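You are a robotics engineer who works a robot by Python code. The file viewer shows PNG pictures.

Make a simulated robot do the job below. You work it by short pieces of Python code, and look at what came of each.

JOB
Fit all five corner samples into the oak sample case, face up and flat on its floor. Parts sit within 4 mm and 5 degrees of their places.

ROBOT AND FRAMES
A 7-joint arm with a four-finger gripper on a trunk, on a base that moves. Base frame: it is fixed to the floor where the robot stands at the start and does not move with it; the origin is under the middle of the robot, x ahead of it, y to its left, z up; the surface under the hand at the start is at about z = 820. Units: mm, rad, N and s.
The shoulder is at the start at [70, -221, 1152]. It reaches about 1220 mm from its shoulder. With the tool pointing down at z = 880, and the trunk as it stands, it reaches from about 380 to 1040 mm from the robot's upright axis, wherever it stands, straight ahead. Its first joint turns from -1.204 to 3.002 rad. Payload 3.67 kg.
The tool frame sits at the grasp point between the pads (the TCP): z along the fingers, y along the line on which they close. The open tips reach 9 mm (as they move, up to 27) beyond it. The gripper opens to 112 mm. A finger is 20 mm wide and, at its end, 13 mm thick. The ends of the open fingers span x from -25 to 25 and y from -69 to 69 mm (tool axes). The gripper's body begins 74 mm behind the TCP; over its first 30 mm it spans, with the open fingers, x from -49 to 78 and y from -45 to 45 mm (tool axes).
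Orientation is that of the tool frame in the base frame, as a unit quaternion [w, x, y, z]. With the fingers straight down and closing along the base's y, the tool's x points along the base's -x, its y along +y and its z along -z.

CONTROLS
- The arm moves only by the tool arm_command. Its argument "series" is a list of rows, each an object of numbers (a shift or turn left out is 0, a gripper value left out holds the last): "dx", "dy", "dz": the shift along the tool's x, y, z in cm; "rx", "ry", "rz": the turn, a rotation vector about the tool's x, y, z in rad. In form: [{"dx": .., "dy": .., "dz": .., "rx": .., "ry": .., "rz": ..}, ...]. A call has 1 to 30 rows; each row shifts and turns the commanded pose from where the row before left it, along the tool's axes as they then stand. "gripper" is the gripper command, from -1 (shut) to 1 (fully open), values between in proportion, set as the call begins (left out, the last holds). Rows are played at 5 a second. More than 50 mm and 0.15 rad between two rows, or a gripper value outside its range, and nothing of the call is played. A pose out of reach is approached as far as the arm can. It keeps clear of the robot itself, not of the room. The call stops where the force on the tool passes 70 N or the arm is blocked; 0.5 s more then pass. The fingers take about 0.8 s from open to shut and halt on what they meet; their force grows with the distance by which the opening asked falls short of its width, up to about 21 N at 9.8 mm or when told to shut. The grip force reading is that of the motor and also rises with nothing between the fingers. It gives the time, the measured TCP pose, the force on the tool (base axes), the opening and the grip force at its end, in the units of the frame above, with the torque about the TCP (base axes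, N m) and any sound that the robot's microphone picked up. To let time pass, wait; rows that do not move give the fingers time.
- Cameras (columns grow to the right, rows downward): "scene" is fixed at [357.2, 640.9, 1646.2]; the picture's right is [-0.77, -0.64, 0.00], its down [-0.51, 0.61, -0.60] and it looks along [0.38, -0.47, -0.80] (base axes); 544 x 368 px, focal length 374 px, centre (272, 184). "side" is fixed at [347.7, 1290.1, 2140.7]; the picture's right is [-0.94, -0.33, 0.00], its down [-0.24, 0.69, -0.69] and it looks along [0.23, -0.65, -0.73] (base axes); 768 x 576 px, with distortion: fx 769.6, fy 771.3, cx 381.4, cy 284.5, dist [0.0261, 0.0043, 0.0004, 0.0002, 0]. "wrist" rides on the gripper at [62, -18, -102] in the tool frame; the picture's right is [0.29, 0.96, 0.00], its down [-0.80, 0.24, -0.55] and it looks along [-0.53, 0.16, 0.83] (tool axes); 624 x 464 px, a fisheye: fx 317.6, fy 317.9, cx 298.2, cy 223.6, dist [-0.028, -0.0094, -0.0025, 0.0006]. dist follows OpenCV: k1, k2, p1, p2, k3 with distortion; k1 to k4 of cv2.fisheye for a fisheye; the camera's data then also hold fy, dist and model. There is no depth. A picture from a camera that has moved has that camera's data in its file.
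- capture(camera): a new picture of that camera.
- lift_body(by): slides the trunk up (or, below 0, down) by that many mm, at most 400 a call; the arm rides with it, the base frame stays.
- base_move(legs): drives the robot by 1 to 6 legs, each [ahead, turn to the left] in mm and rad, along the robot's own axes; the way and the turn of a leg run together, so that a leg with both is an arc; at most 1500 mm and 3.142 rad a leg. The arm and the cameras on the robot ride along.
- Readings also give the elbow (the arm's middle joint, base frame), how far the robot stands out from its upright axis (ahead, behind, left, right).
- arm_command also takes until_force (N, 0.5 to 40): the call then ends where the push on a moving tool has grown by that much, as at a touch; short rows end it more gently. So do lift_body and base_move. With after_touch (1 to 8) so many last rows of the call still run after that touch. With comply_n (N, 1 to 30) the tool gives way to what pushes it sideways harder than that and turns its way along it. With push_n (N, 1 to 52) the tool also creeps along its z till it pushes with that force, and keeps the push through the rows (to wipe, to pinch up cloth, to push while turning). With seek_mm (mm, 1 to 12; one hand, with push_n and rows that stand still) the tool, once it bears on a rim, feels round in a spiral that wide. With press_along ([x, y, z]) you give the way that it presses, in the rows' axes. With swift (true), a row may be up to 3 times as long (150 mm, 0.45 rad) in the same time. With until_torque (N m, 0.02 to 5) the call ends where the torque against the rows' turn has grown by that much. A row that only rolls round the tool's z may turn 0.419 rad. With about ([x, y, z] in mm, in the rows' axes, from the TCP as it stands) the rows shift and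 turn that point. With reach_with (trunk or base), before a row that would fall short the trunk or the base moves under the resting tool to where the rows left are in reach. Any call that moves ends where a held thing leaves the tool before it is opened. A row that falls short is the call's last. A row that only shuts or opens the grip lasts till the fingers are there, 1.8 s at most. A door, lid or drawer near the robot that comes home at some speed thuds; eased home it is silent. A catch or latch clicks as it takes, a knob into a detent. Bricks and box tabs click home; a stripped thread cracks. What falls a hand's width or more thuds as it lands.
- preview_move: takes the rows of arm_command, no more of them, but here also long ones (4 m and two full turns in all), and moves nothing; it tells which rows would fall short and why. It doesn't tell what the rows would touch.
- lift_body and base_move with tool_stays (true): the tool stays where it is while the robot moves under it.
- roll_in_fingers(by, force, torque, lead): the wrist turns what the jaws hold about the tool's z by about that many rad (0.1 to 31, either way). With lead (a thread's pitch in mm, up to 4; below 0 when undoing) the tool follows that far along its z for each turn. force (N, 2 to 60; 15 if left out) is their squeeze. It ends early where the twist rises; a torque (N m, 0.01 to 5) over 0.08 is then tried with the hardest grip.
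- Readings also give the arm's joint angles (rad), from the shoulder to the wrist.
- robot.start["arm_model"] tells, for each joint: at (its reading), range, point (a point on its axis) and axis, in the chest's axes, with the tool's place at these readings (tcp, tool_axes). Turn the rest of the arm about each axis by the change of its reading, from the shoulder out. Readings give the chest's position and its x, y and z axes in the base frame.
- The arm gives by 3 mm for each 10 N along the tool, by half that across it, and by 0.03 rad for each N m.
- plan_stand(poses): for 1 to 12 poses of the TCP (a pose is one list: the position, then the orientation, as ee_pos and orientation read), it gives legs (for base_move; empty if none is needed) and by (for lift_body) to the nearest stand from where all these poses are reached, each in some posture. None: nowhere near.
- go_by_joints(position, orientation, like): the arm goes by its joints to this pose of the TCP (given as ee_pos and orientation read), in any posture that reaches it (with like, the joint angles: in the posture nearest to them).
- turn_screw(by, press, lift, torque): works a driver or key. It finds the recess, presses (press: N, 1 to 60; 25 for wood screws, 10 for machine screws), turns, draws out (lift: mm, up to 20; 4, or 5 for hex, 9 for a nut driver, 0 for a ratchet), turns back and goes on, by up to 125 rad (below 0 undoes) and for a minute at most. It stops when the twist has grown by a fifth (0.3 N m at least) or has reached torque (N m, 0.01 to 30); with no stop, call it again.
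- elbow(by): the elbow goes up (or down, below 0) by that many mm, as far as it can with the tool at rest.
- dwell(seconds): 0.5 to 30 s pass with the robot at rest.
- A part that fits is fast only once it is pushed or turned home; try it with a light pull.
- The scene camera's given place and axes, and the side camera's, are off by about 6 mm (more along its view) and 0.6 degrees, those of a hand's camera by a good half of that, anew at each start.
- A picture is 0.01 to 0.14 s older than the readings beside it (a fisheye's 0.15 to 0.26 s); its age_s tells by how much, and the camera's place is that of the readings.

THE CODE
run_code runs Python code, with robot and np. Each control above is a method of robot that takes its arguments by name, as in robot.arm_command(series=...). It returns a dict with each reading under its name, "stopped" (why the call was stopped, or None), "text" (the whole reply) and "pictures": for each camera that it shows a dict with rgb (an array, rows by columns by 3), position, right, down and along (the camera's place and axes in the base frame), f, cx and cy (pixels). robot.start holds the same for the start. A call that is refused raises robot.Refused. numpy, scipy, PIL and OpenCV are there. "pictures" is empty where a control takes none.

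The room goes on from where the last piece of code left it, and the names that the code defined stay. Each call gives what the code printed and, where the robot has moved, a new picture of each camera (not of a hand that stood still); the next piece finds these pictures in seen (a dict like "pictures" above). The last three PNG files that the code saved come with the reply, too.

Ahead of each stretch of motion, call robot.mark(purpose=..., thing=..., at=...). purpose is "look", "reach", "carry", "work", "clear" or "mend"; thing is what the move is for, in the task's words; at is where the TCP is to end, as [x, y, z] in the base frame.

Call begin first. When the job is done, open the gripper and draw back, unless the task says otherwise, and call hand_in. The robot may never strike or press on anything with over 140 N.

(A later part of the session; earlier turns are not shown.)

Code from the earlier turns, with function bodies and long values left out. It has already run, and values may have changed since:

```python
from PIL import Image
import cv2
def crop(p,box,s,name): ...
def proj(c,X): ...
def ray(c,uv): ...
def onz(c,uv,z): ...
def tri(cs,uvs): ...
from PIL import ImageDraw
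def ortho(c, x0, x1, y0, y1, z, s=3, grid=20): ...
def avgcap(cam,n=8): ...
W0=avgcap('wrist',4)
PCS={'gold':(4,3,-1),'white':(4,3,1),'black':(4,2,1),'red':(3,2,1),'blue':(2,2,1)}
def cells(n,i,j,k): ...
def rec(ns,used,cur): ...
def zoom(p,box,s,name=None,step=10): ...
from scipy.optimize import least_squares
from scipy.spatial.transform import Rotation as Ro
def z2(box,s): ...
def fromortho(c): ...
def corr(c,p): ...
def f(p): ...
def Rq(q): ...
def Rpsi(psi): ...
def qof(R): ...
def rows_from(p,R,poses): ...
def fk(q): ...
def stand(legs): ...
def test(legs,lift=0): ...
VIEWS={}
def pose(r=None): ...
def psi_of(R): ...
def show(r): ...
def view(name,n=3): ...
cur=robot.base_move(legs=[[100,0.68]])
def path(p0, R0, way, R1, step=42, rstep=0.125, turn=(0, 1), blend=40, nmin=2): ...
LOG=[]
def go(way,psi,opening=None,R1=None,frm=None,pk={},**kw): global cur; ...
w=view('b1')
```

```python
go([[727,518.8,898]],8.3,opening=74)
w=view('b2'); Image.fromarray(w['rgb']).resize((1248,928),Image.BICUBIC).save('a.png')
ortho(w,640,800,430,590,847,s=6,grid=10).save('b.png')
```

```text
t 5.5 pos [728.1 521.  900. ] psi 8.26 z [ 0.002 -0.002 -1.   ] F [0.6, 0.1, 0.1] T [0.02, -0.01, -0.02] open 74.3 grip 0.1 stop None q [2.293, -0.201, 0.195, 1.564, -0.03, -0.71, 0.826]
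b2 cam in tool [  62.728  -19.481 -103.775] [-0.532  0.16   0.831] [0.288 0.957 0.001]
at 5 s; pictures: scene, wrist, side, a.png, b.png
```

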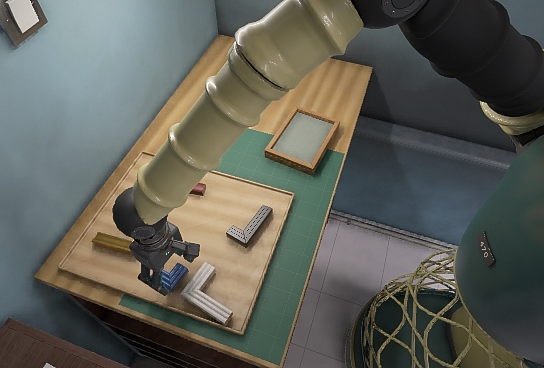

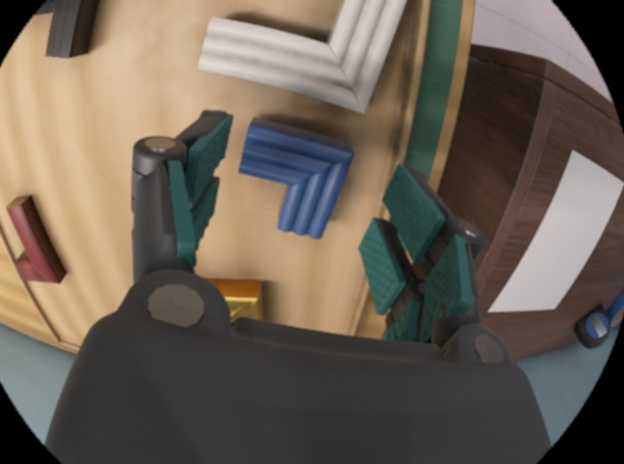

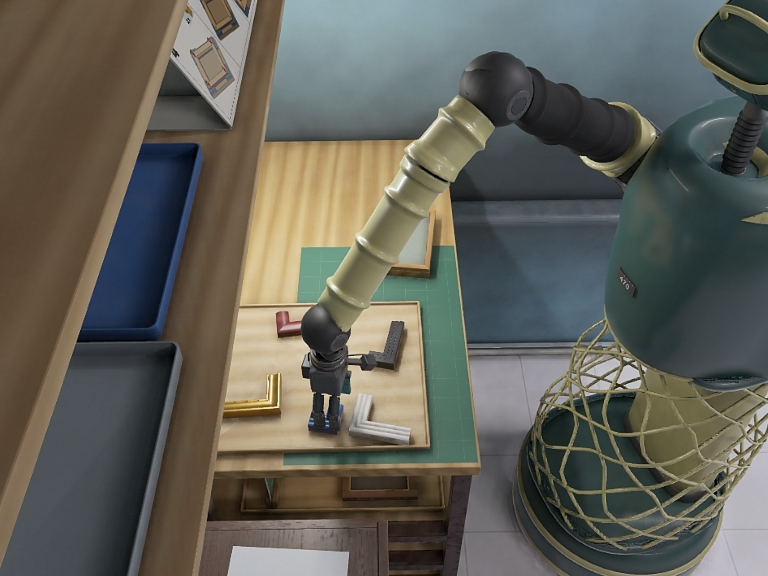

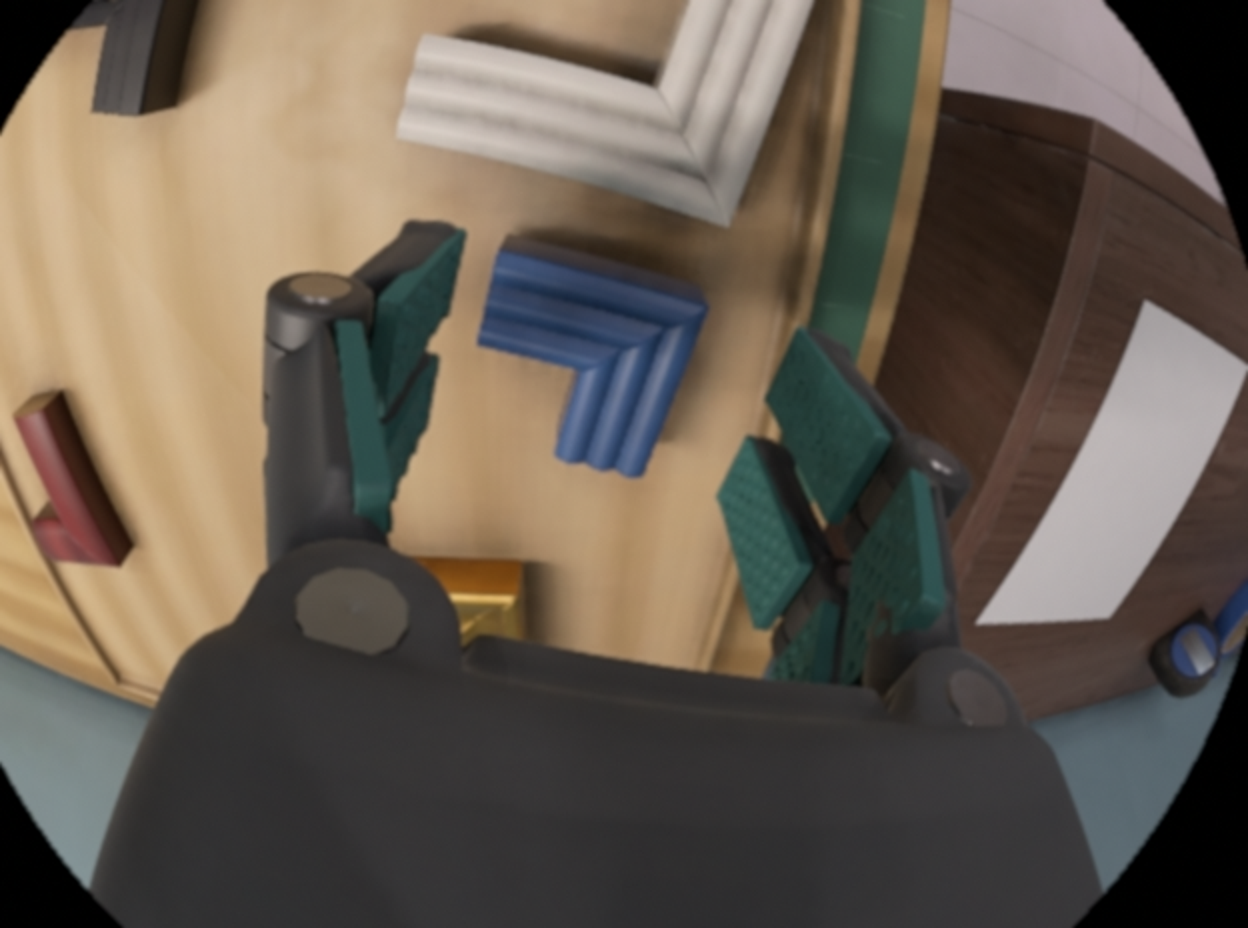

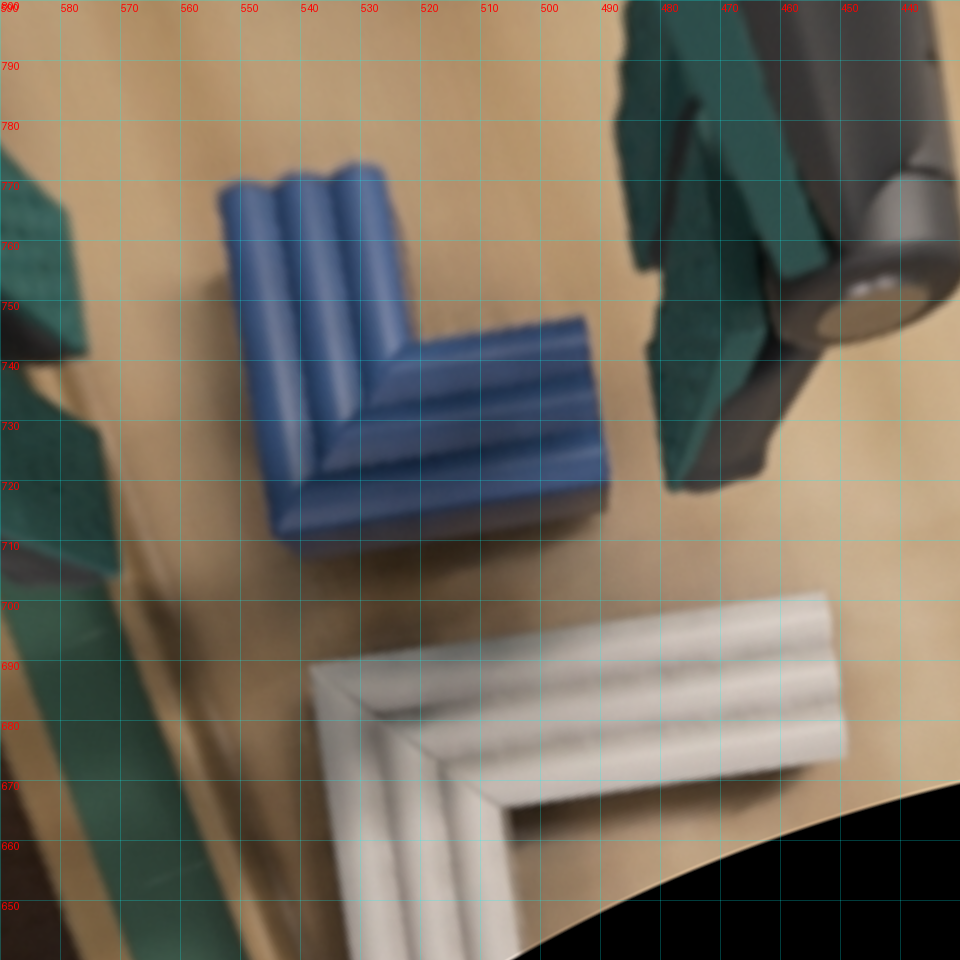

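```python
def camR(c):
    M=np.stack([c['right'],c['down'],c['along']],1); u,_,vt=np.linalg.svd(M); return u@vt
MR=Ro.from_matrix([v['R'].T@camR(v) for v in VIEWS.values()]).mean().as_matrix(); MP=np.array([62,-18,-102.])
def tcp(c):
    R=camR(c)@MR.T; return np.asarray(c['position'])-R@MP,R
for n,v in VIEWS.items():
    p,R=tcp(v); print(n,p,v['p'],v['p']-p,'psi',round(psi_of(R),2),R[:,2])
def sheet(ims,name,cols=2):
    w=max(i.width for i in ims);h=max(i.height for i in ims);rows=(len(ims)+cols-1)//cols
    S=Image.new('RGB',(w*cols,h*rows))
    for k,i in enumerate(ims): S.paste(i,((k%cols)*w,(k//cols)*h))
    S.save(name)
sheet([zoom(VIEWS['start'],(140,100,200,230),8),zoom(VIEWS['start'],(385,175,475,305),8)],'a.png')
sheet([zoom(VIEWS['b2'],(185,100,245,230),8),zoom(VIEWS['b2'],(350,150,440,280),8)],'b.png')
```

```text
start [ 634.975   46.347 1177.35 ] [ 633.7   46.  1174.5] [-1.275 -0.347 -2.85 ] psi -0.02 [-0.001  0.002 -1.   ]
base [ 560.085  463.169 1176.255] [ 560.3  461.1 1175.2] [ 0.215 -2.069 -1.055] psi 38.43 [ 0.001  0.    -1.   ]
b1 [688.152 509.325 984.205] [688.  507.4 982.4] [-0.152 -1.925 -1.805] psi 14.11 [-0.004  0.001 -1.   ]
b2 [727.784 519.42  901.887] [728.1 521.  900. ] [ 0.316  1.58  -1.887] psi 8.31 [ 0.004 -0.002 -1.   ]
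at 5 s; pictures: a.png, b.png
```

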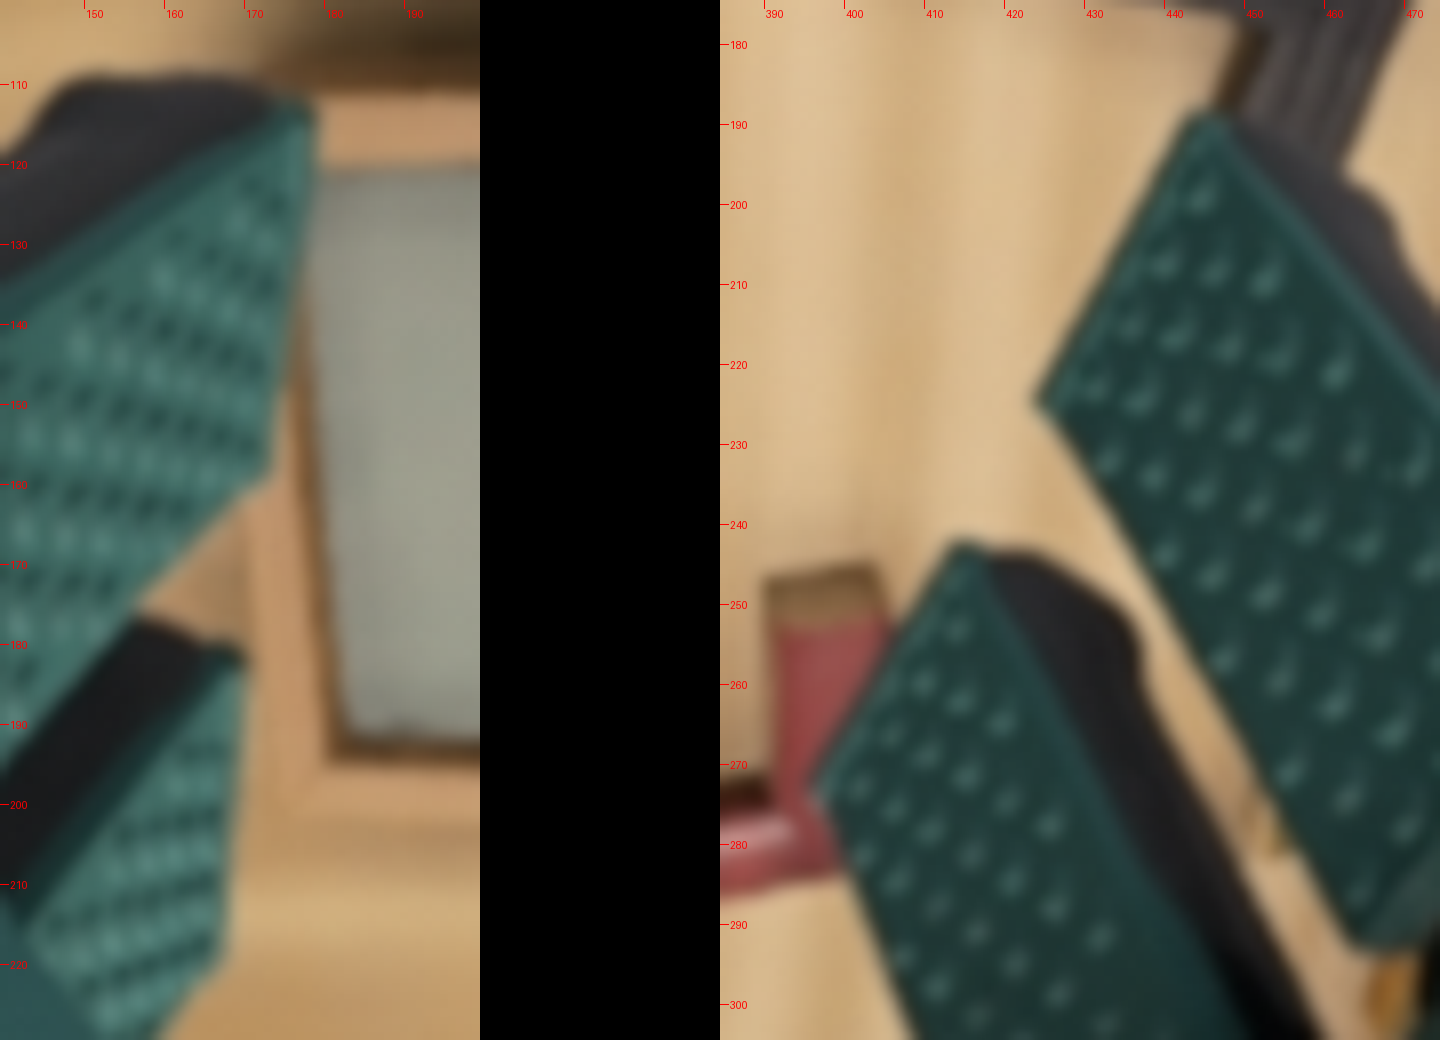

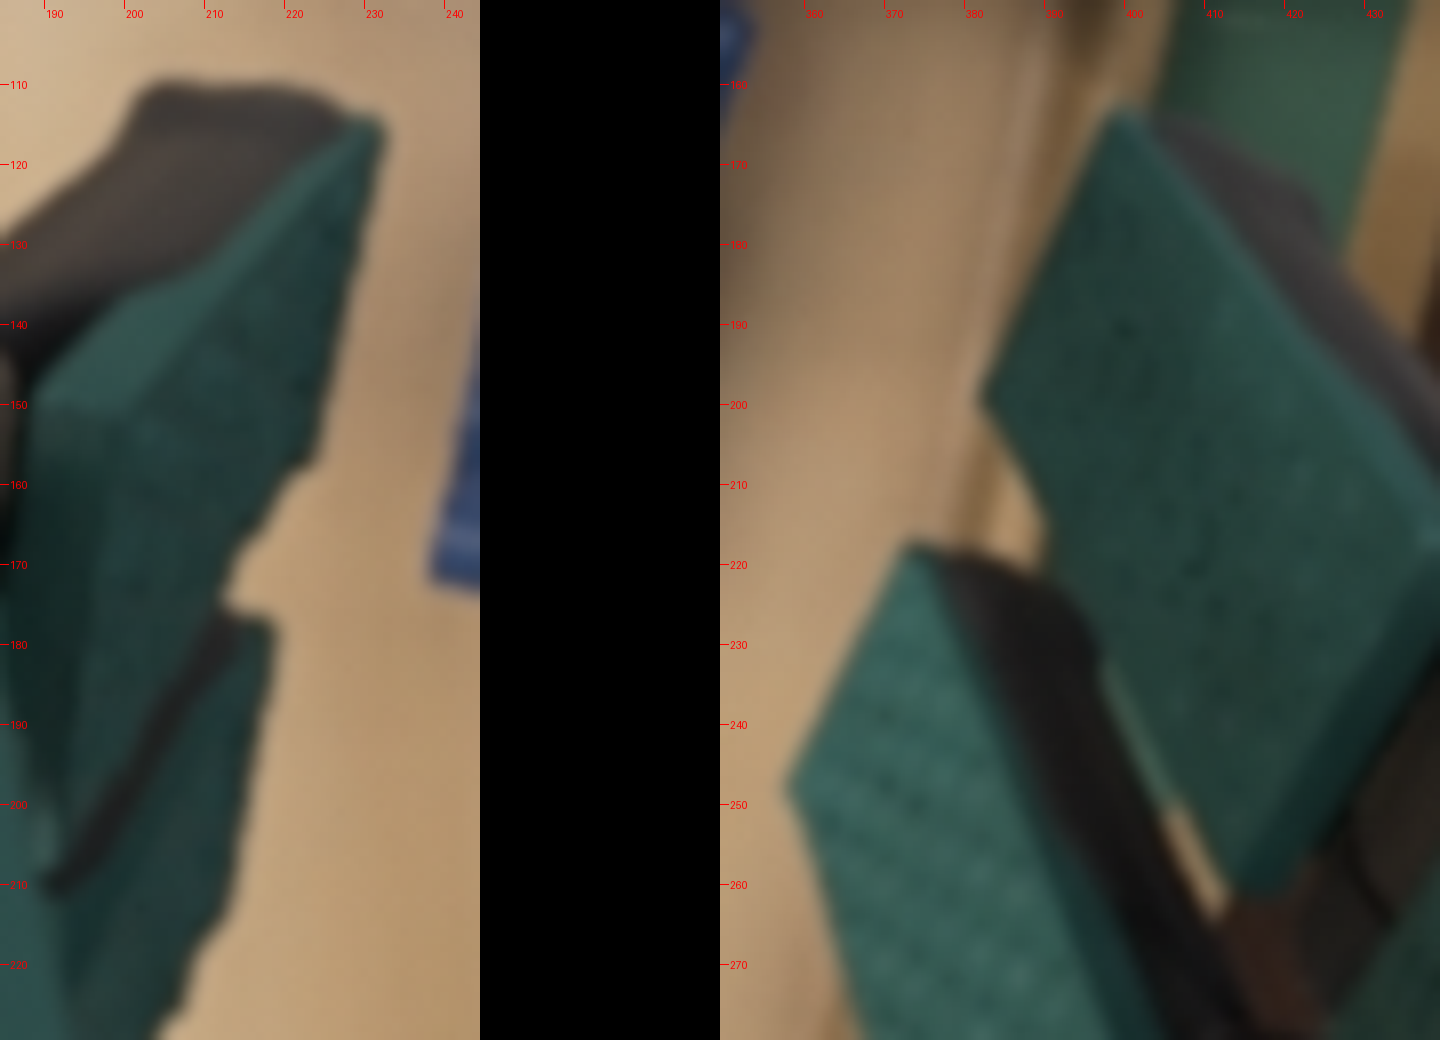

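```python
def toolcam(v=None):
    c={k:W0[k] for k in('f','fy','cx','cy','dist','model')}
    c.update(position=MP.copy(),right=MR[:,0],down=MR[:,1],along=MR[:,2])
    if v is not None: c['rgb']=v['rgb']
    return c
TC=toolcam()
a1=z2((140,100),8);a2=z2((385-90,175),8);b1=z2((185,100),8);b2=z2((350-90,150),8)
obs={112.2:[a1(321,103),a1(272,480),a1(250,652),a1(227,968),a2(1193,106),a2(1031,400),a2(953,538),a2(806,790)],
     74.3:[b1(389,122),b1(320,466),b1(280,622),b1(232,915),b2(1109,103),b2(976,398),b2(904,538),b2(783,790)]}
def f(p):
    r=[]
    for k,(op,uv) in enumerate(obs.items()):
        X=[[p[0]+x,p[1]+s*(op/2+p[5]),p[2+k]] for s in(-1,1) for x in(15+p[4],15-p[4],-15+p[4],-15-p[4])]
        r+=list((proj(TC,X)-np.array(uv)).ravel())
    return np.array(r)
o=least_squares(f,[0,0,9,20,10,0]);print(o.x,o.fun.round(1))
sheet([zoom(VIEWS['b2'],(225,105,370,250),5),zoom(VIEWS['b1'],(235,130,335,230),7),zoom(VIEWS['base'],(195,150,265,220),10),zoom(VIEWS['start'],(480,195,540,255),12)],'a.png')
```

```text
[ 0.402  2.539 10.749 24.084  9.985 -0.251] [ 0.3 -0.1 -0.3 -0.4  0.1 -0.3 -0.1 -1.2 -0.1  0.8 -0.1  0.9 -0.3  0.7 -0.6 -0.1  0.6 -0.8 -0.4 -0.6  0.6 -0.1 -0.  -0.3  0.4  0.2 -0.4  0.6  0.2
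  0.4 -0.4  0.5]
at 5 s; pictures: a.png
```

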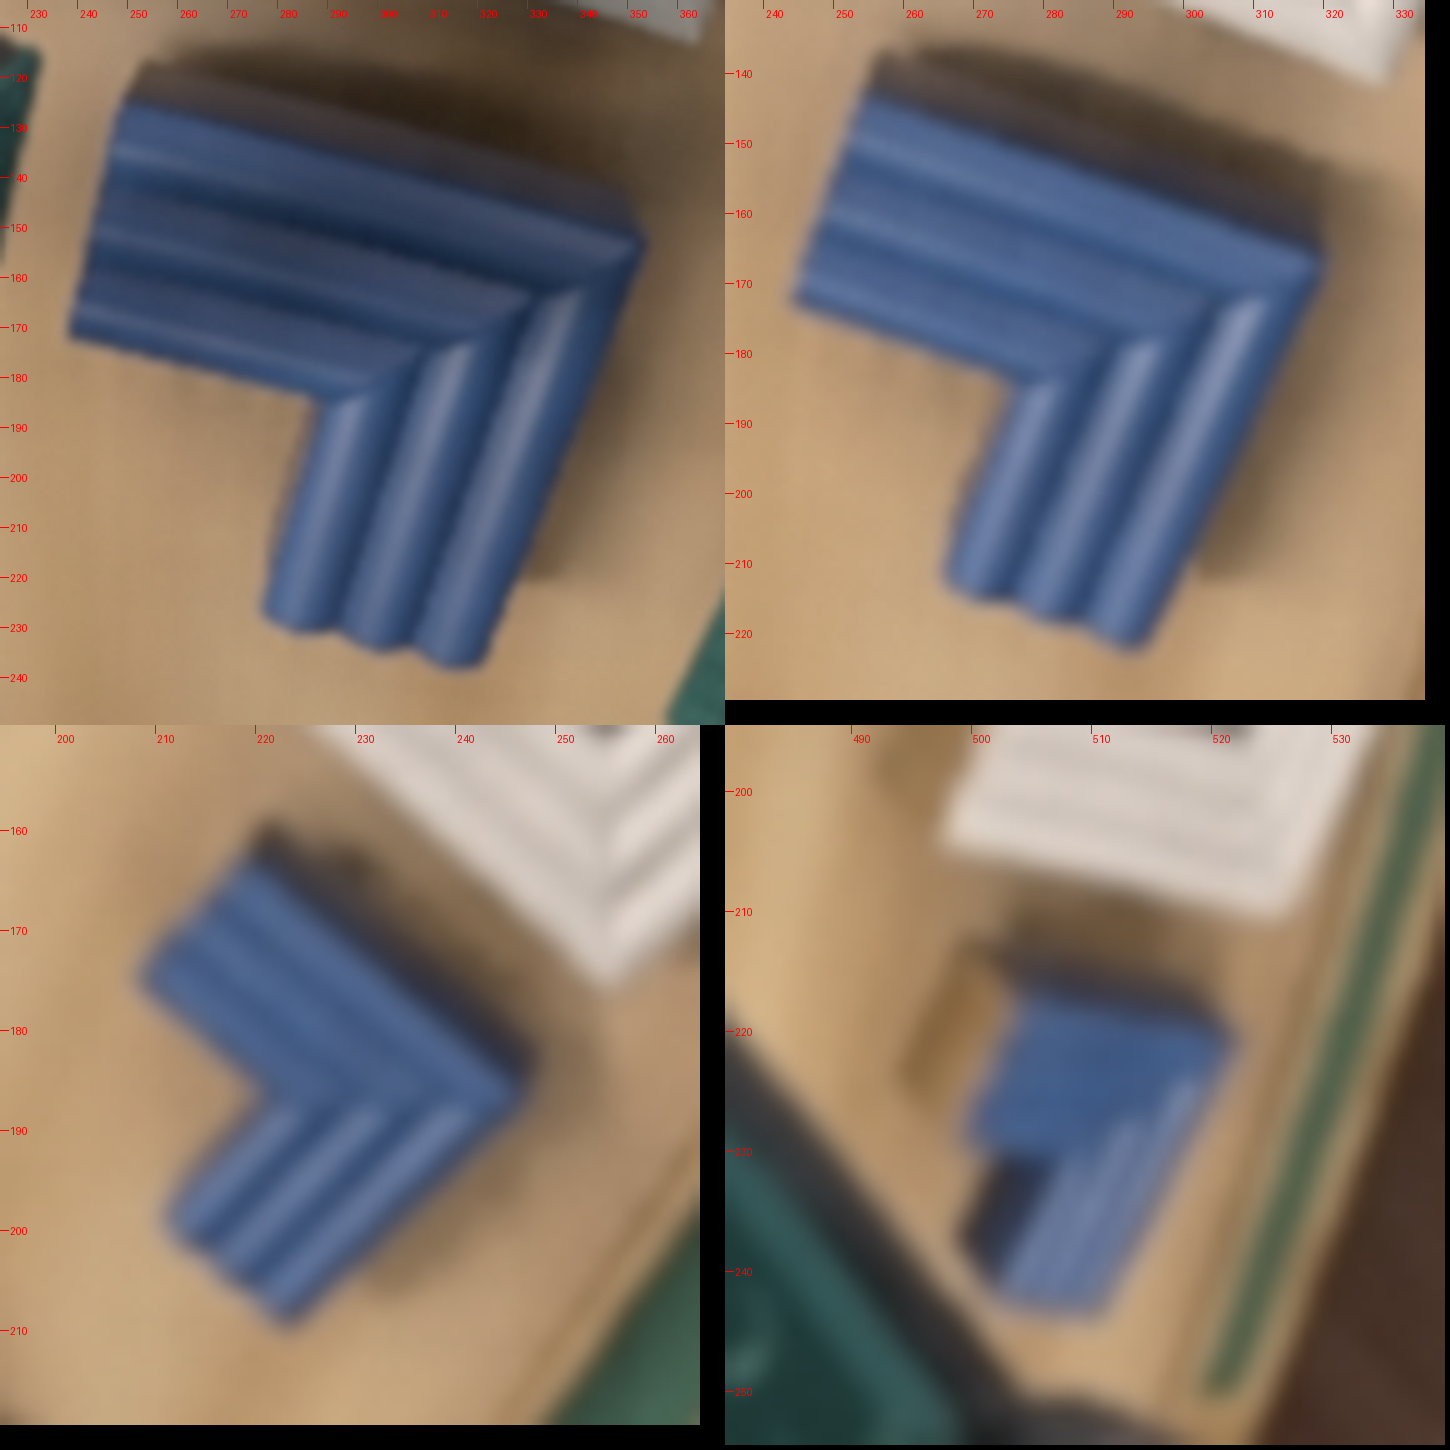

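```python
from scipy.ndimage import map_coordinates, gaussian_filter
MG=np.array([61.6,-17.6,-103.8])     # given camera place relative to the TCP (mean of readings)
def tcp(c):
    R=camR(c)@MR.T; return np.asarray(c['position'])-R@MG,R
def tipz(op): return 27-57+np.sqrt(57**2-(op/2-14.6)**2)
def mkcam(v,m,d=None):
    p,R=tcp(v)
    if d is not None: p=p+d[:3]; R=Ro.from_rotvec(d[3:]).as_matrix()@R
    Rc=R@Ro.from_rotvec(m[3:]).as_matrix()@MR
    c={k:v[k] for k in('f','fy','cx','cy','dist','model','rgb')}
    c.update(position=p+R@(MG+m[:3]),right=Rc[:,0],down=Rc[:,1],along=Rc[:,2]); return c
def mktool(m,v=None):
    c={k:W0[k] for k in('f','fy','cx','cy','dist','model')}; Rc=Ro.from_rotvec(m[3:]).as_matrix()@MR
    c.update(position=MG+m[:3],right=Rc[:,0],down=Rc[:,1],along=Rc[:,2])
    if v is not None: c['rgb']=v['rgb']
    return c
MNT=np.array([0,-2.9,0,0,0,0.])
def gmask(op):
    c=mktool(MNT); M=np.zeros((464,624),np.uint8); t=tipz(op)
    for s in(-1,1):
        for xs in((4,26),(-26,-4)):
            for ys,zs in((((op/2-.5,op/2+14),(op/2-.5,op/2+22)),(t+.5,t-45)),(((op/2,op/2+24),(10,45)),(t-40,-74))):
                X=[[x,s*y,z] for x in xs for yy,z in zip(ys,zs) for y in yy]
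                cv2.fillConvexPoly(M,cv2.convexHull(proj(c,X).round().astype(np.int32)),1)
    cv2.fillPoly(M,[np.array([[0,464],[40,440],[88,318],[135,275],[170,264],[205,275],[232,312],[435,338],[470,320],[505,335],[525,375],[560,464]],np.int32)],1)
    yy,xx=np.mgrid[:464,:624]; M[np.hypot(xx-298.2,yy-223.6)>322]=1; M[:4]=1;M[:,:4]=1;M[:,-4:]=1;M[-4:]=1
    return cv2.dilate(M,np.ones((5,5),np.uint8))
def Lpoly(x,y,th,Ll,Ls,w,h):
    a=np.array([np.cos(np.radians(th)),np.sin(np.radians(th))]); b=h*np.array([-a[1],a[0]])
    return np.array([[x,y]+a*s+b*t for s,t in[(0,0),(Ll,0),(Ll,w),(w,w),(w,Ls),(0,Ls)]])
def p3(P2,z): return np.c_[P2,np.broadcast_to(z,len(P2))]
def edge_find(c,mask,A,B,rng,n,mode='max',lin=None):
    t=np.linspace(.1,.9,n); X=A+t[:,None]*(B-A); uv=proj(c,X); tg=proj(c,X+(B-A)*.01)-uv; tg/=np.linalg.norm(tg,axis=1,keepdims=True)
    nr=np.c_[-tg[:,1],tg[:,0]]; s=np.arange(-rng-1,rng+1.01,.25); out=[]
    img=c['rgb'].astype(np.float32)
    for k in range(n):
        u,v=uv[k]
        if not(5<u<img.shape[1]-5 and 5<v<img.shape[0]-5) or (mask is not None and mask[int(v+.5),int(u+.5)]): continue
        Q=uv[k]+s[:,None,None]*nr[k]+np.array([-1.5,-.5,.5,1.5])[None,:,None]*tg[k]
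        pr=cv2.remap(img,Q[...,0].astype(np.float32),Q[...,1].astype(np.float32),cv2.INTER_CUBIC).mean(1)
        pr=gaussian_filter(pr,(2,0),mode='nearest'); g=np.linalg.norm(np.gradient(pr,axis=0),axis=1)*4
        pk=[i for i in range(4,len(g)-4) if g[i]>=g[i-1] and g[i]>g[i+1] and g[i]>4]
        if not pk: continue
        i=max(pk,key=lambda i:g[i]*np.exp(-.5*(s[i]/rng)**2))
        lo,hi=i,i
        while lo>max(0,i-8) and g[lo-1]>.7*g[i]: lo-=1
        while hi<min(len(g)-1,i+8) and g[hi+1]>.7*g[i]: hi+=1
        ww=g[lo:hi+1]-.7*g[i]+1e-6; off=(s[lo:hi+1]*ww).sum()/ww.sum()
        out.append((t[k],uv[k]+off*nr[k],nr[k],g[i]))
    return out
def overlay(c,segs,box,s,found=None):
    im=zoom(c,box,s,step=20); d=ImageDraw.Draw(im,'RGBA')
    for A,B in segs:
        uv=proj(c,np.linspace(A,B,12)); d.line([((u-box[0]+.5)*s,(v-box[1]+.5)*s) for u,v in uv],fill=(0,255,0,170))
    for u,v in (found or []):
        X,Y=(u-box[0]+.5)*s,(v-box[1]+.5)*s; d.ellipse([X-1.5,Y-1.5,X+1.5,Y+1.5],fill=(255,0,255,255))
    return im
# manual points: bundle of mount + points
q2=z2((225,105),5); q1=z2((235-725/7,130),7); qb=z2((195,150-72.5),10); qs=z2((480-725/12,195-725/12),12)
MPTS={'Bbot':{'b2':q2(146,60),'b1':q1(882,48),'base':qb(268,818),'start':qs(968,938)},
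'Btop':{'b2':q2(121,102),'b1':q1(866,92),'base':qb(248,858),'start':qs(1022,985)},
'Bc':{'b2':q2(648,240),'b1':q1(1329,258),'base':qb(530,1098),'start':qs(1243,1038)},
'Bin':{'b2':q2(316,403),'b1':q1(1016,382),'base':qb(268,1082)},
'Be':{'b2':q2(66,338),'b1':q1(790,302),'base':qb(133,978)},
'Bbot2':{'start':qs(893,1075)},
'Wc':{'b2':q2(699,46),'b1':q1(1388,90),'base':qb(608,995),'start':qs(1292,920)}}
for n in MPTS:
    if len(MPTS[n])>1:
        X,e=tri([mkcam(VIEWS[k],MNT) for k in MPTS[n]],[np.array(u) for u in MPTS[n].values()]); print(n,X,e)
im=VIEWS['b2']['rgb'].copy(); im[gmask(74.3)>0,0]=160; Image.fromarray(im).save('a.png')
```

```text
Bbot [722.316 486.377 827.668] [array([0.2, 2.9]), array([-0.5,  0.4]), array([ 0.8, -1.7]), array([0.2, 0.4])]
Btop [721.555 486.324 845.08 ] [array([1.2, 1.8]), array([-0.4, -0.1]), array([ 0.7, -1.7]), array([0. , 0.9])]
Bc [712.753 543.333 845.149] [array([0.5, 3.1]), array([-0.4,  0.5]), array([ 0.5, -1.4]), array([0.2, 0.1])]
Bin [744.873 518.351 846.663] [array([-0.1,  1.7]), array([-1.1, -0.4]), array([ 0.8, -0.1])]
Be [744.414 489.693 856.682] [array([-0.9,  2.4]), array([-0.6,  0.1]), array([ 1. , -0.6])]
Wc [690.694 536.764 846.82 ] [array([0.2, 2.5]), array([-0.7, -0.2]), array([ 1. , -1.4]), array([0.1, 0.7])]
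at 5 s; pictures: a.png
```

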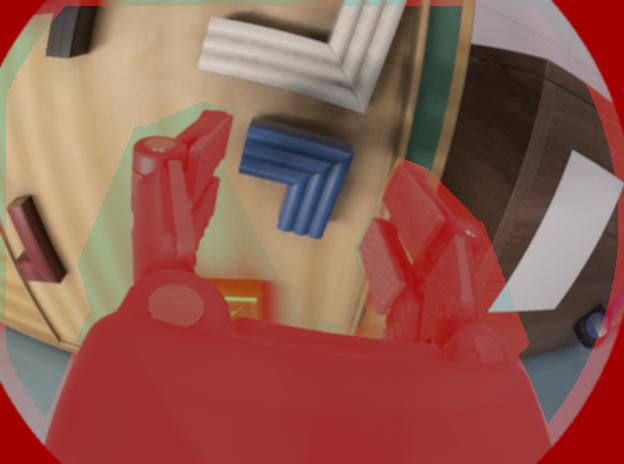

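```python
def gmask(op):
    c=mktool(MNT); M=np.zeros((464,624),np.uint8); t=tipz(op)
    for s in(-1,1):
        for xs in((4.5,25.5),(-25.5,-4.5)):
            for ys,zs in((((op/2-.3,op/2+14),(op/2-.3,op/2+18)),(t+.5,t-40)),(((op/2+1,op/2+21),(22,42)),(t-36,-55))):
                X=[[x,s*y,z] for x in xs for yy,z in zip(ys,zs) for y in yy]
                cv2.fillConvexPoly(M,cv2.convexHull(proj(c,X).round().astype(np.int32)),1)
    cv2.fillPoly(M,[np.array([[0,464],[40,440],[88,318],[135,275],[170,264],[205,275],[232,312],[435,338],[470,320],[505,335],[525,375],[560,464]],np.int32)],1)
    yy,xx=np.mgrid[:464,:624]; M[np.hypot(xx-298.2,yy-223.6)>322]=1; M[:4]=1;M[:,:4]=1;M[:,-4:]=1;M[-4:]=1
    return cv2.dilate(M,np.ones((5,5),np.uint8))
def profile(n,G):
    H=G['H']; s=np.linspace(0,1,25)
    if n in('blue','white'): return s,H-G['reed']*(2*((s*3)%1)-1)**2
    if n=='red': return s,H-G['dome']*(2*s-1)**2
    if n=='gold': return s,np.interp(s,[0,.1,.25,.6,.8,.9,1],[H-1.5,H,H-2,H-7,H-6,H-5,H-6.5])
    return s,np.full(25,H)
def piece_segs(n,x,y,th,z0,G,cp,sel=None):
    L,S,h=PCS[n]; w=G['w']; Ll=(L-1)*G['pitch']+w; Ls=(S-1)*G['pitch']+w
    a=np.array([np.cos(np.radians(th)),np.sin(np.radians(th)),0]); b=h*np.array([-a[1],a[0],0]); O=np.array([x,y,z0]); Z=np.array([0,0,1.])
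    s,z=profile(n,G); s=s*w; out={}
    for nm,(d,e,Ln) in dict(l=(a,b,Ll),s=(b,a,Ls)).items():
        ce=(cp-O)@e; cz=cp[2]-z0; cd=(cp-O)@d; off=(s-ce)/(cz-z)
        for side,i,i0,vis in(('o',int(np.argmin(off)),0,-ce),('i',int(np.argmax(off)),24,ce-w)):
            st=(0 if side=='o' else w)+2
            out[nm+side+'T']=(O+e*s[i]+Z*z[i]+d*max(st,s[i]),O+e*s[i]+Z*z[i]+d*Ln,vis)
            out[nm+side+'B']=(O+e*s[i0]+d*st,O+e*s[i0]+d*Ln,vis)
        zz=z.mean(); out[nm+'eT']=(O+d*Ln+Z*zz,O+d*Ln+e*w+Z*zz,cd-Ln); out[nm+'eB']=(O+d*Ln,O+d*Ln+e*w,cd-Ln)
    return out
def rect(x,y,th,a,b,z):
    u=np.array([np.cos(np.radians(th)),np.sin(np.radians(th)),0]);v=np.array([-u[1],u[0],0]);O=np.array([x,y,z])
    return [O+u*a/2*i+v*b/2*j for i,j in((1,1),(1,-1),(-1,-1),(-1,1))]
def case_segs(G,cp):
    out={}; C=np.array([G['cx'],G['cy'],0])
    I=rect(G['cx'],G['cy'],G['cth'],G['ca'],G['cb'],G['zr']);O=rect(G['cx'],G['cy'],G['cth'],G['ca']+2*G['wall'],G['cb']+2*G['wall'],G['zr']);F=rect(G['cx'],G['cy'],G['cth'],G['ca'],G['cb'],G['zf'])
    for k in range(4):
        m=(I[k]+I[(k+1)%4])/2; nrm=(C-m)*[1,1,0]; nrm/=np.linalg.norm(nrm); vis=(cp-m)@nrm
        out['I%d'%k]=(I[k],I[(k+1)%4],vis); out['F%d'%k]=(F[k],F[(k+1)%4],vis); out['O%d'%k]=(O[k],O[(k+1)%4],-vis-G['wall'])
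    return out
def obj_segs(o,G,cp):
    if o=='case': return case_segs(G,cp)
    if o=='paper':
        I=rect(G['px'],G['py'],G['pth'],G['pa'],G['pb'],G['pz']); return {'P%d'%k:(I[k],I[(k+1)%4],-1) for k in range(4)}
    return piece_segs(o.rstrip('2'),G[o+'x'],G[o+'y'],G[o+'t'],G['zf'] if o.endswith('2') else G['z0'],G,cp)
def usable(o,sg,c):
    ok=[]
    for k,(A,B,vis) in sg.items():
        def sep(k2):
            m=proj(c,(A+B)/2); t=proj(c,(A+B)/2+(B-A)*.01)-m; t/=np.linalg.norm(t); d=proj(c,(sg[k2][0]+sg[k2][1])/2)-m; return abs(d[0]*t[1]-d[1]*t[0])
        if o=='paper': ok.append(k)
        elif o=='case':
            if k[0]=='O': ok.append(k)
            elif vis<0: ok+= [k] if k[0]=='I' else []
            elif sep(('F' if k[0]=='I' else 'I')+k[1])>3.2: ok.append(k)
        else:
            if vis<3: ok+=[k] if k[2]=='T' else []
            elif sep(k[:2]+('B' if k[2]=='T' else 'T'))>4:
                if k[2]=='B' or o.startswith('black') or k[1]=='e': ok.append(k)
    return ok
G=dict(H=21.,reed=3.4,dome=6.,w=27.5,pitch=30.,z0=827.5,cx=764.5,cy=-9.,cth=12.7,ca=124.8,cb=184.5,wall=12.,zr=855.,zf=843.5,
 bluex=712.,bluey=544.,bluet=-81.7,whitex=690.5,whitey=537.5,whitet=187.5,blackx=659.9,blacky=358.,blackt=-84.,redx=926.,redy=360.,redt=207.,goldx=840.6,goldy=537.2,goldt=23.)
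pp={'b2':[(1145,301),(1112,617),(976,626)],'b1':[(1016,346),(1133,408),(992,615)]}
pp={'b2':[(1145/2,301/2),None,(1112/2,617/2),(976/2,626/2)],'b1':[(1016/2,346/2),(1133/2,408/2),(992/2,615/2),None],'base':[(364,229),None,(343,318),(294,292)]}
PP=[]
for i in range(4):
    ks=[k for k in pp if pp[k][i]]
    if len(ks)>1: X,e=tri([mkcam(VIEWS[k],MNT) for k in ks],[np.array(pp[k][i]) for k in ks]);print(i,X,e);PP.append(X)
d1_=PP[2]-PP[0];d2_=PP[1]-PP[2];cc=(PP[0]+PP[1])/2
G.update(px=cc[0],py=cc[1],pz=np.mean(PP,0)[2],pth=np.degrees(np.arctan2(d1_[1],d1_[0])),pa=np.linalg.norm(d1_),pb=np.linalg.norm(d2_))
print(G)
```

```text
0 [611.144 748.8   797.689] [array([1.1, 2.1]), array([-0.5,  1. ]), array([ 0.5, -1.7])]
2 [771.766 950.091 798.592] [array([-1.6,  1.1]), array([1.7, 0.8]), array([ 0.2, -1.1])]
3 [817.31  813.859 795.532] [array([-0.4,  0.6]), array([ 0.3, -0.2])]
{'H': 21.0, 'reed': 3.4, 'dome': 6.0, 'w': 27.5, 'pitch': 30.0, 'z0': 827.5, 'cx': 764.5, 'cy': -9.0, 'cth': 12.7, 'ca': 124.8, 'cb': 184.5, 'wall': 12.0, 'zr': 855.0, 'zf': 843.5, 'bluex': 712.0, 'bluey': 544.0, 'bluet': -81.7, 'whitex': 690.5, 'whitey': 537.5, 'whitet': 187.5, 'blackx': 659.9, 'blacky': 358.0, 'blackt': -84.0, 'redx': 926.0, 'redy': 360.0, 'redt': 207.0, 'goldx': 840.6, 'goldy': 537.2, 'goldt': 23.0, 'px': np.float64(691.4549729972169), 'py': np.float64(849.4454670114243), 'pz': np.float64(797.271107442395), 'pth': np.float64(17.514039250646757), 'pa': np.float64(216.19804792268553), 'pb': np.float64(143.67560437536773)}
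at 5 s; pictures: none, as the robot has not moved
```

```python
for i,k in enumerate(['mx','my','mz','mrx','mry','mrz']): G[k]=MNT[i]
def mnt(G): return np.array([G[k] for k in['mx','my','mz','mrx','mry','mrz']])
USE={'start':['case','black','white','blue','red','paper'],'base':['case','black','white','blue','paper'],'b1':['black','white','blue','red','paper'],'b2':['white','blue','red','black','paper']}
FOBS=dict(obs)
def vcam(n,G):
    return mkcam(VIEWS[n],mnt(G),np.array([G.get(n+'_%d'%i,0.) for i in range(6)]))
def vmask(n):
    M=gmask(VIEWS[n]['open'])
    return M|VIEWS[n]['extra'] if 'extra' in VIEWS[n] else M
def gather(G,rng,use):
    E=[]
    for n,objs in use.items():
        c=vcam(n,G); M=vmask(n)
        for o in objs:
            sg=obj_segs(o,G,c['position'])
            for k in usable(o,sg,c):
                if k in VIEWS[n].get('skip',{}).get(o,()): continue
                A,B,_=sg[k]; px=np.linalg.norm(proj(c,A)-proj(c,B)); fnd=edge_find(c,M,A,B,rng,int(np.clip(px/5,3,16)))
                if len(fnd)>=2: E.append((n,o,k,np.array([e[0] for e in fnd]),np.array([e[1] for e in fnd]),np.array([e[2] for e in fnd])))
    return E
def eres(G,E):
    cs={};sgs={};out=[]
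    for n,o,k,t,uv,nr in E:
        if n not in cs: cs[n]=vcam(n,G)
        if (n,o) not in sgs: sgs[n,o]=obj_segs(o,G,cs[n]['position'])
        A,B,_=sgs[n,o][k]; out.append(((proj(cs[n],A+t[:,None]*(B-A))-uv)*nr).sum(1))
    return out
PRI={'mx':(0,3),'my':(0,3),'mz':(0,3),'mrx':(0,.006),'mry':(0,.006),'mrz':(0,.006),'H':(21,1.5),'reed':(3.4,.7),'dome':(6,2),'w':(27.5,1),'pitch':(30,.5),'wall':(12,1)}
def solve(G,keys,use,rngs=(5,3,2),dv=(.4,.0008),fing=True):
    G=dict(G); keys=list(keys)
    vk=[n+'_%d'%i for n in use for i in range(6)] if dv else []
    for k in vk: G.setdefault(k,0.)
    keys+=vk; sc=np.array([.001 if(k.startswith('mr') or k[-2:] in('_3','_4','_5')) else 1 for k in keys])
    for rng in rngs:
        E=gather(G,rng,use); G0=dict(G)
        def f(x):
            g=dict(G0); g.update(zip(keys,x*sc)); r=[]
            for e in eres(g,E):
                e=e/.5; r.append(np.sign(e)*np.sqrt(np.log1p(e*e))*np.sqrt(min(1,5/len(e))))
            r.append([(g[k]-PRI[k][0])/PRI[k][1] if k in PRI else (g[k]-G0[k])/30 for k in keys if k not in vk])
            r.append([g[k]/(dv[0] if int(k[-1])<3 else dv[1]) for k in vk])
            if fing:
                c=mktool(mnt(g))
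                for op,uv in FOBS.items():
                    X=[[x,s*(op/2-.25),tipz(op)] for s in(-1,1) for x in(25,5,-5,-25)]; r.append((proj(c,X)-np.array(uv)).ravel()/.8)
            return np.concatenate(r)
        o=least_squares(f,np.array([G[k] for k in keys])/sc,max_nfev=12,diff_step=None); G.update(zip(keys,o.x*sc))
    sd=np.sqrt(np.diag(np.linalg.pinv(o.jac.T@o.jac)))*sc
    print(' '.join(('%s=%.4f(%.4f)' if k.startswith('mr') else '%s=%.2f(%.2f)')%(k,G[k],s) for k,s in zip(keys,sd) if k not in vk))
    rs=eres(G,E)
    for n in use:
        r=np.concatenate([x for x,e in zip(rs,E) if e[0]==n]); print(n,len(r),'med',np.median(abs(r)).round(2),np.array([G.get(n+'_%d'%i,0) for i in range(6)])*[1,1,1,1e3,1e3,1e3])
    return G,E
def draw(G,E,n,box,s):
    c=vcam(n,G); return overlay(c,[obj_segs(o,G,c['position'])[k][:2] for m,o,k,*_ in E if m==n],box,s,[tuple(u) for e in E if e[0]==n for u in e[4]])
import time;t0=time.time()
KEYS=[k for k in G if not k.startswith('gold')]
G1,E=solve(G,KEYS,USE); print(time.time()-t0)
draw(G1,E,'b2',(0,0,450,300),3).save('a.png');draw(G1,E,'b1',(0,0,450,300),3).save('b.png');draw(G1,E,'start',(150,90,620,310),3).save('c.png')
```

```text
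H=21.55(0.28) reed=2.14(0.43) dome=5.65(0.40) w=27.98(0.20) pitch=30.24(0.08) z0=824.55(0.54) cx=762.80(2.99) cy=-12.34(13.12) cth=12.41(0.26) ca=124.90(0.96) cb=184.06(26.83) wall=12.02(0.44) zr=848.49(1.15) zf=845.72(30.00) bluex=712.54(0.41) bluey=543.16(0.40) bluet=-81.05(0.25) whitex=690.30(0.39) whitey=536.89(0.38) whitet=187.73(0.16) blackx=658.17(0.42) blacky=357.20(0.37) blackt=-83.09(0.20) redx=926.04(0.80) redy=356.62(0.63) redt=208.17(0.42) px=691.52(0.67) py=847.60(1.35) pz=797.45(1.08) pth=16.09(0.21) pa=212.43(0.85) pb=150.88(0.70) mx=-1.03(0.20) my=-2.91(0.19) mz=-0.42(0.25) mrx=-0.0019(0.0010) mry=0.0091(0.0012) mrz=0.0040(0.0012)
start 173 med 0.16 [ 0.11   0.128 -0.127 -0.943 -0.102  0.241]
base 149 med 0.14 [-0.567  0.168  0.03   0.003  0.834  0.08 ]
b1 202 med 0.12 [-0.059 -0.497  0.129  0.349 -0.336 -0.602]
b2 230 med 0.12 [ 0.516  0.201 -0.032  0.218  0.106  0.285]
59.583961725234985
at 5 s; pictures: a.png, b.png, c.png
```

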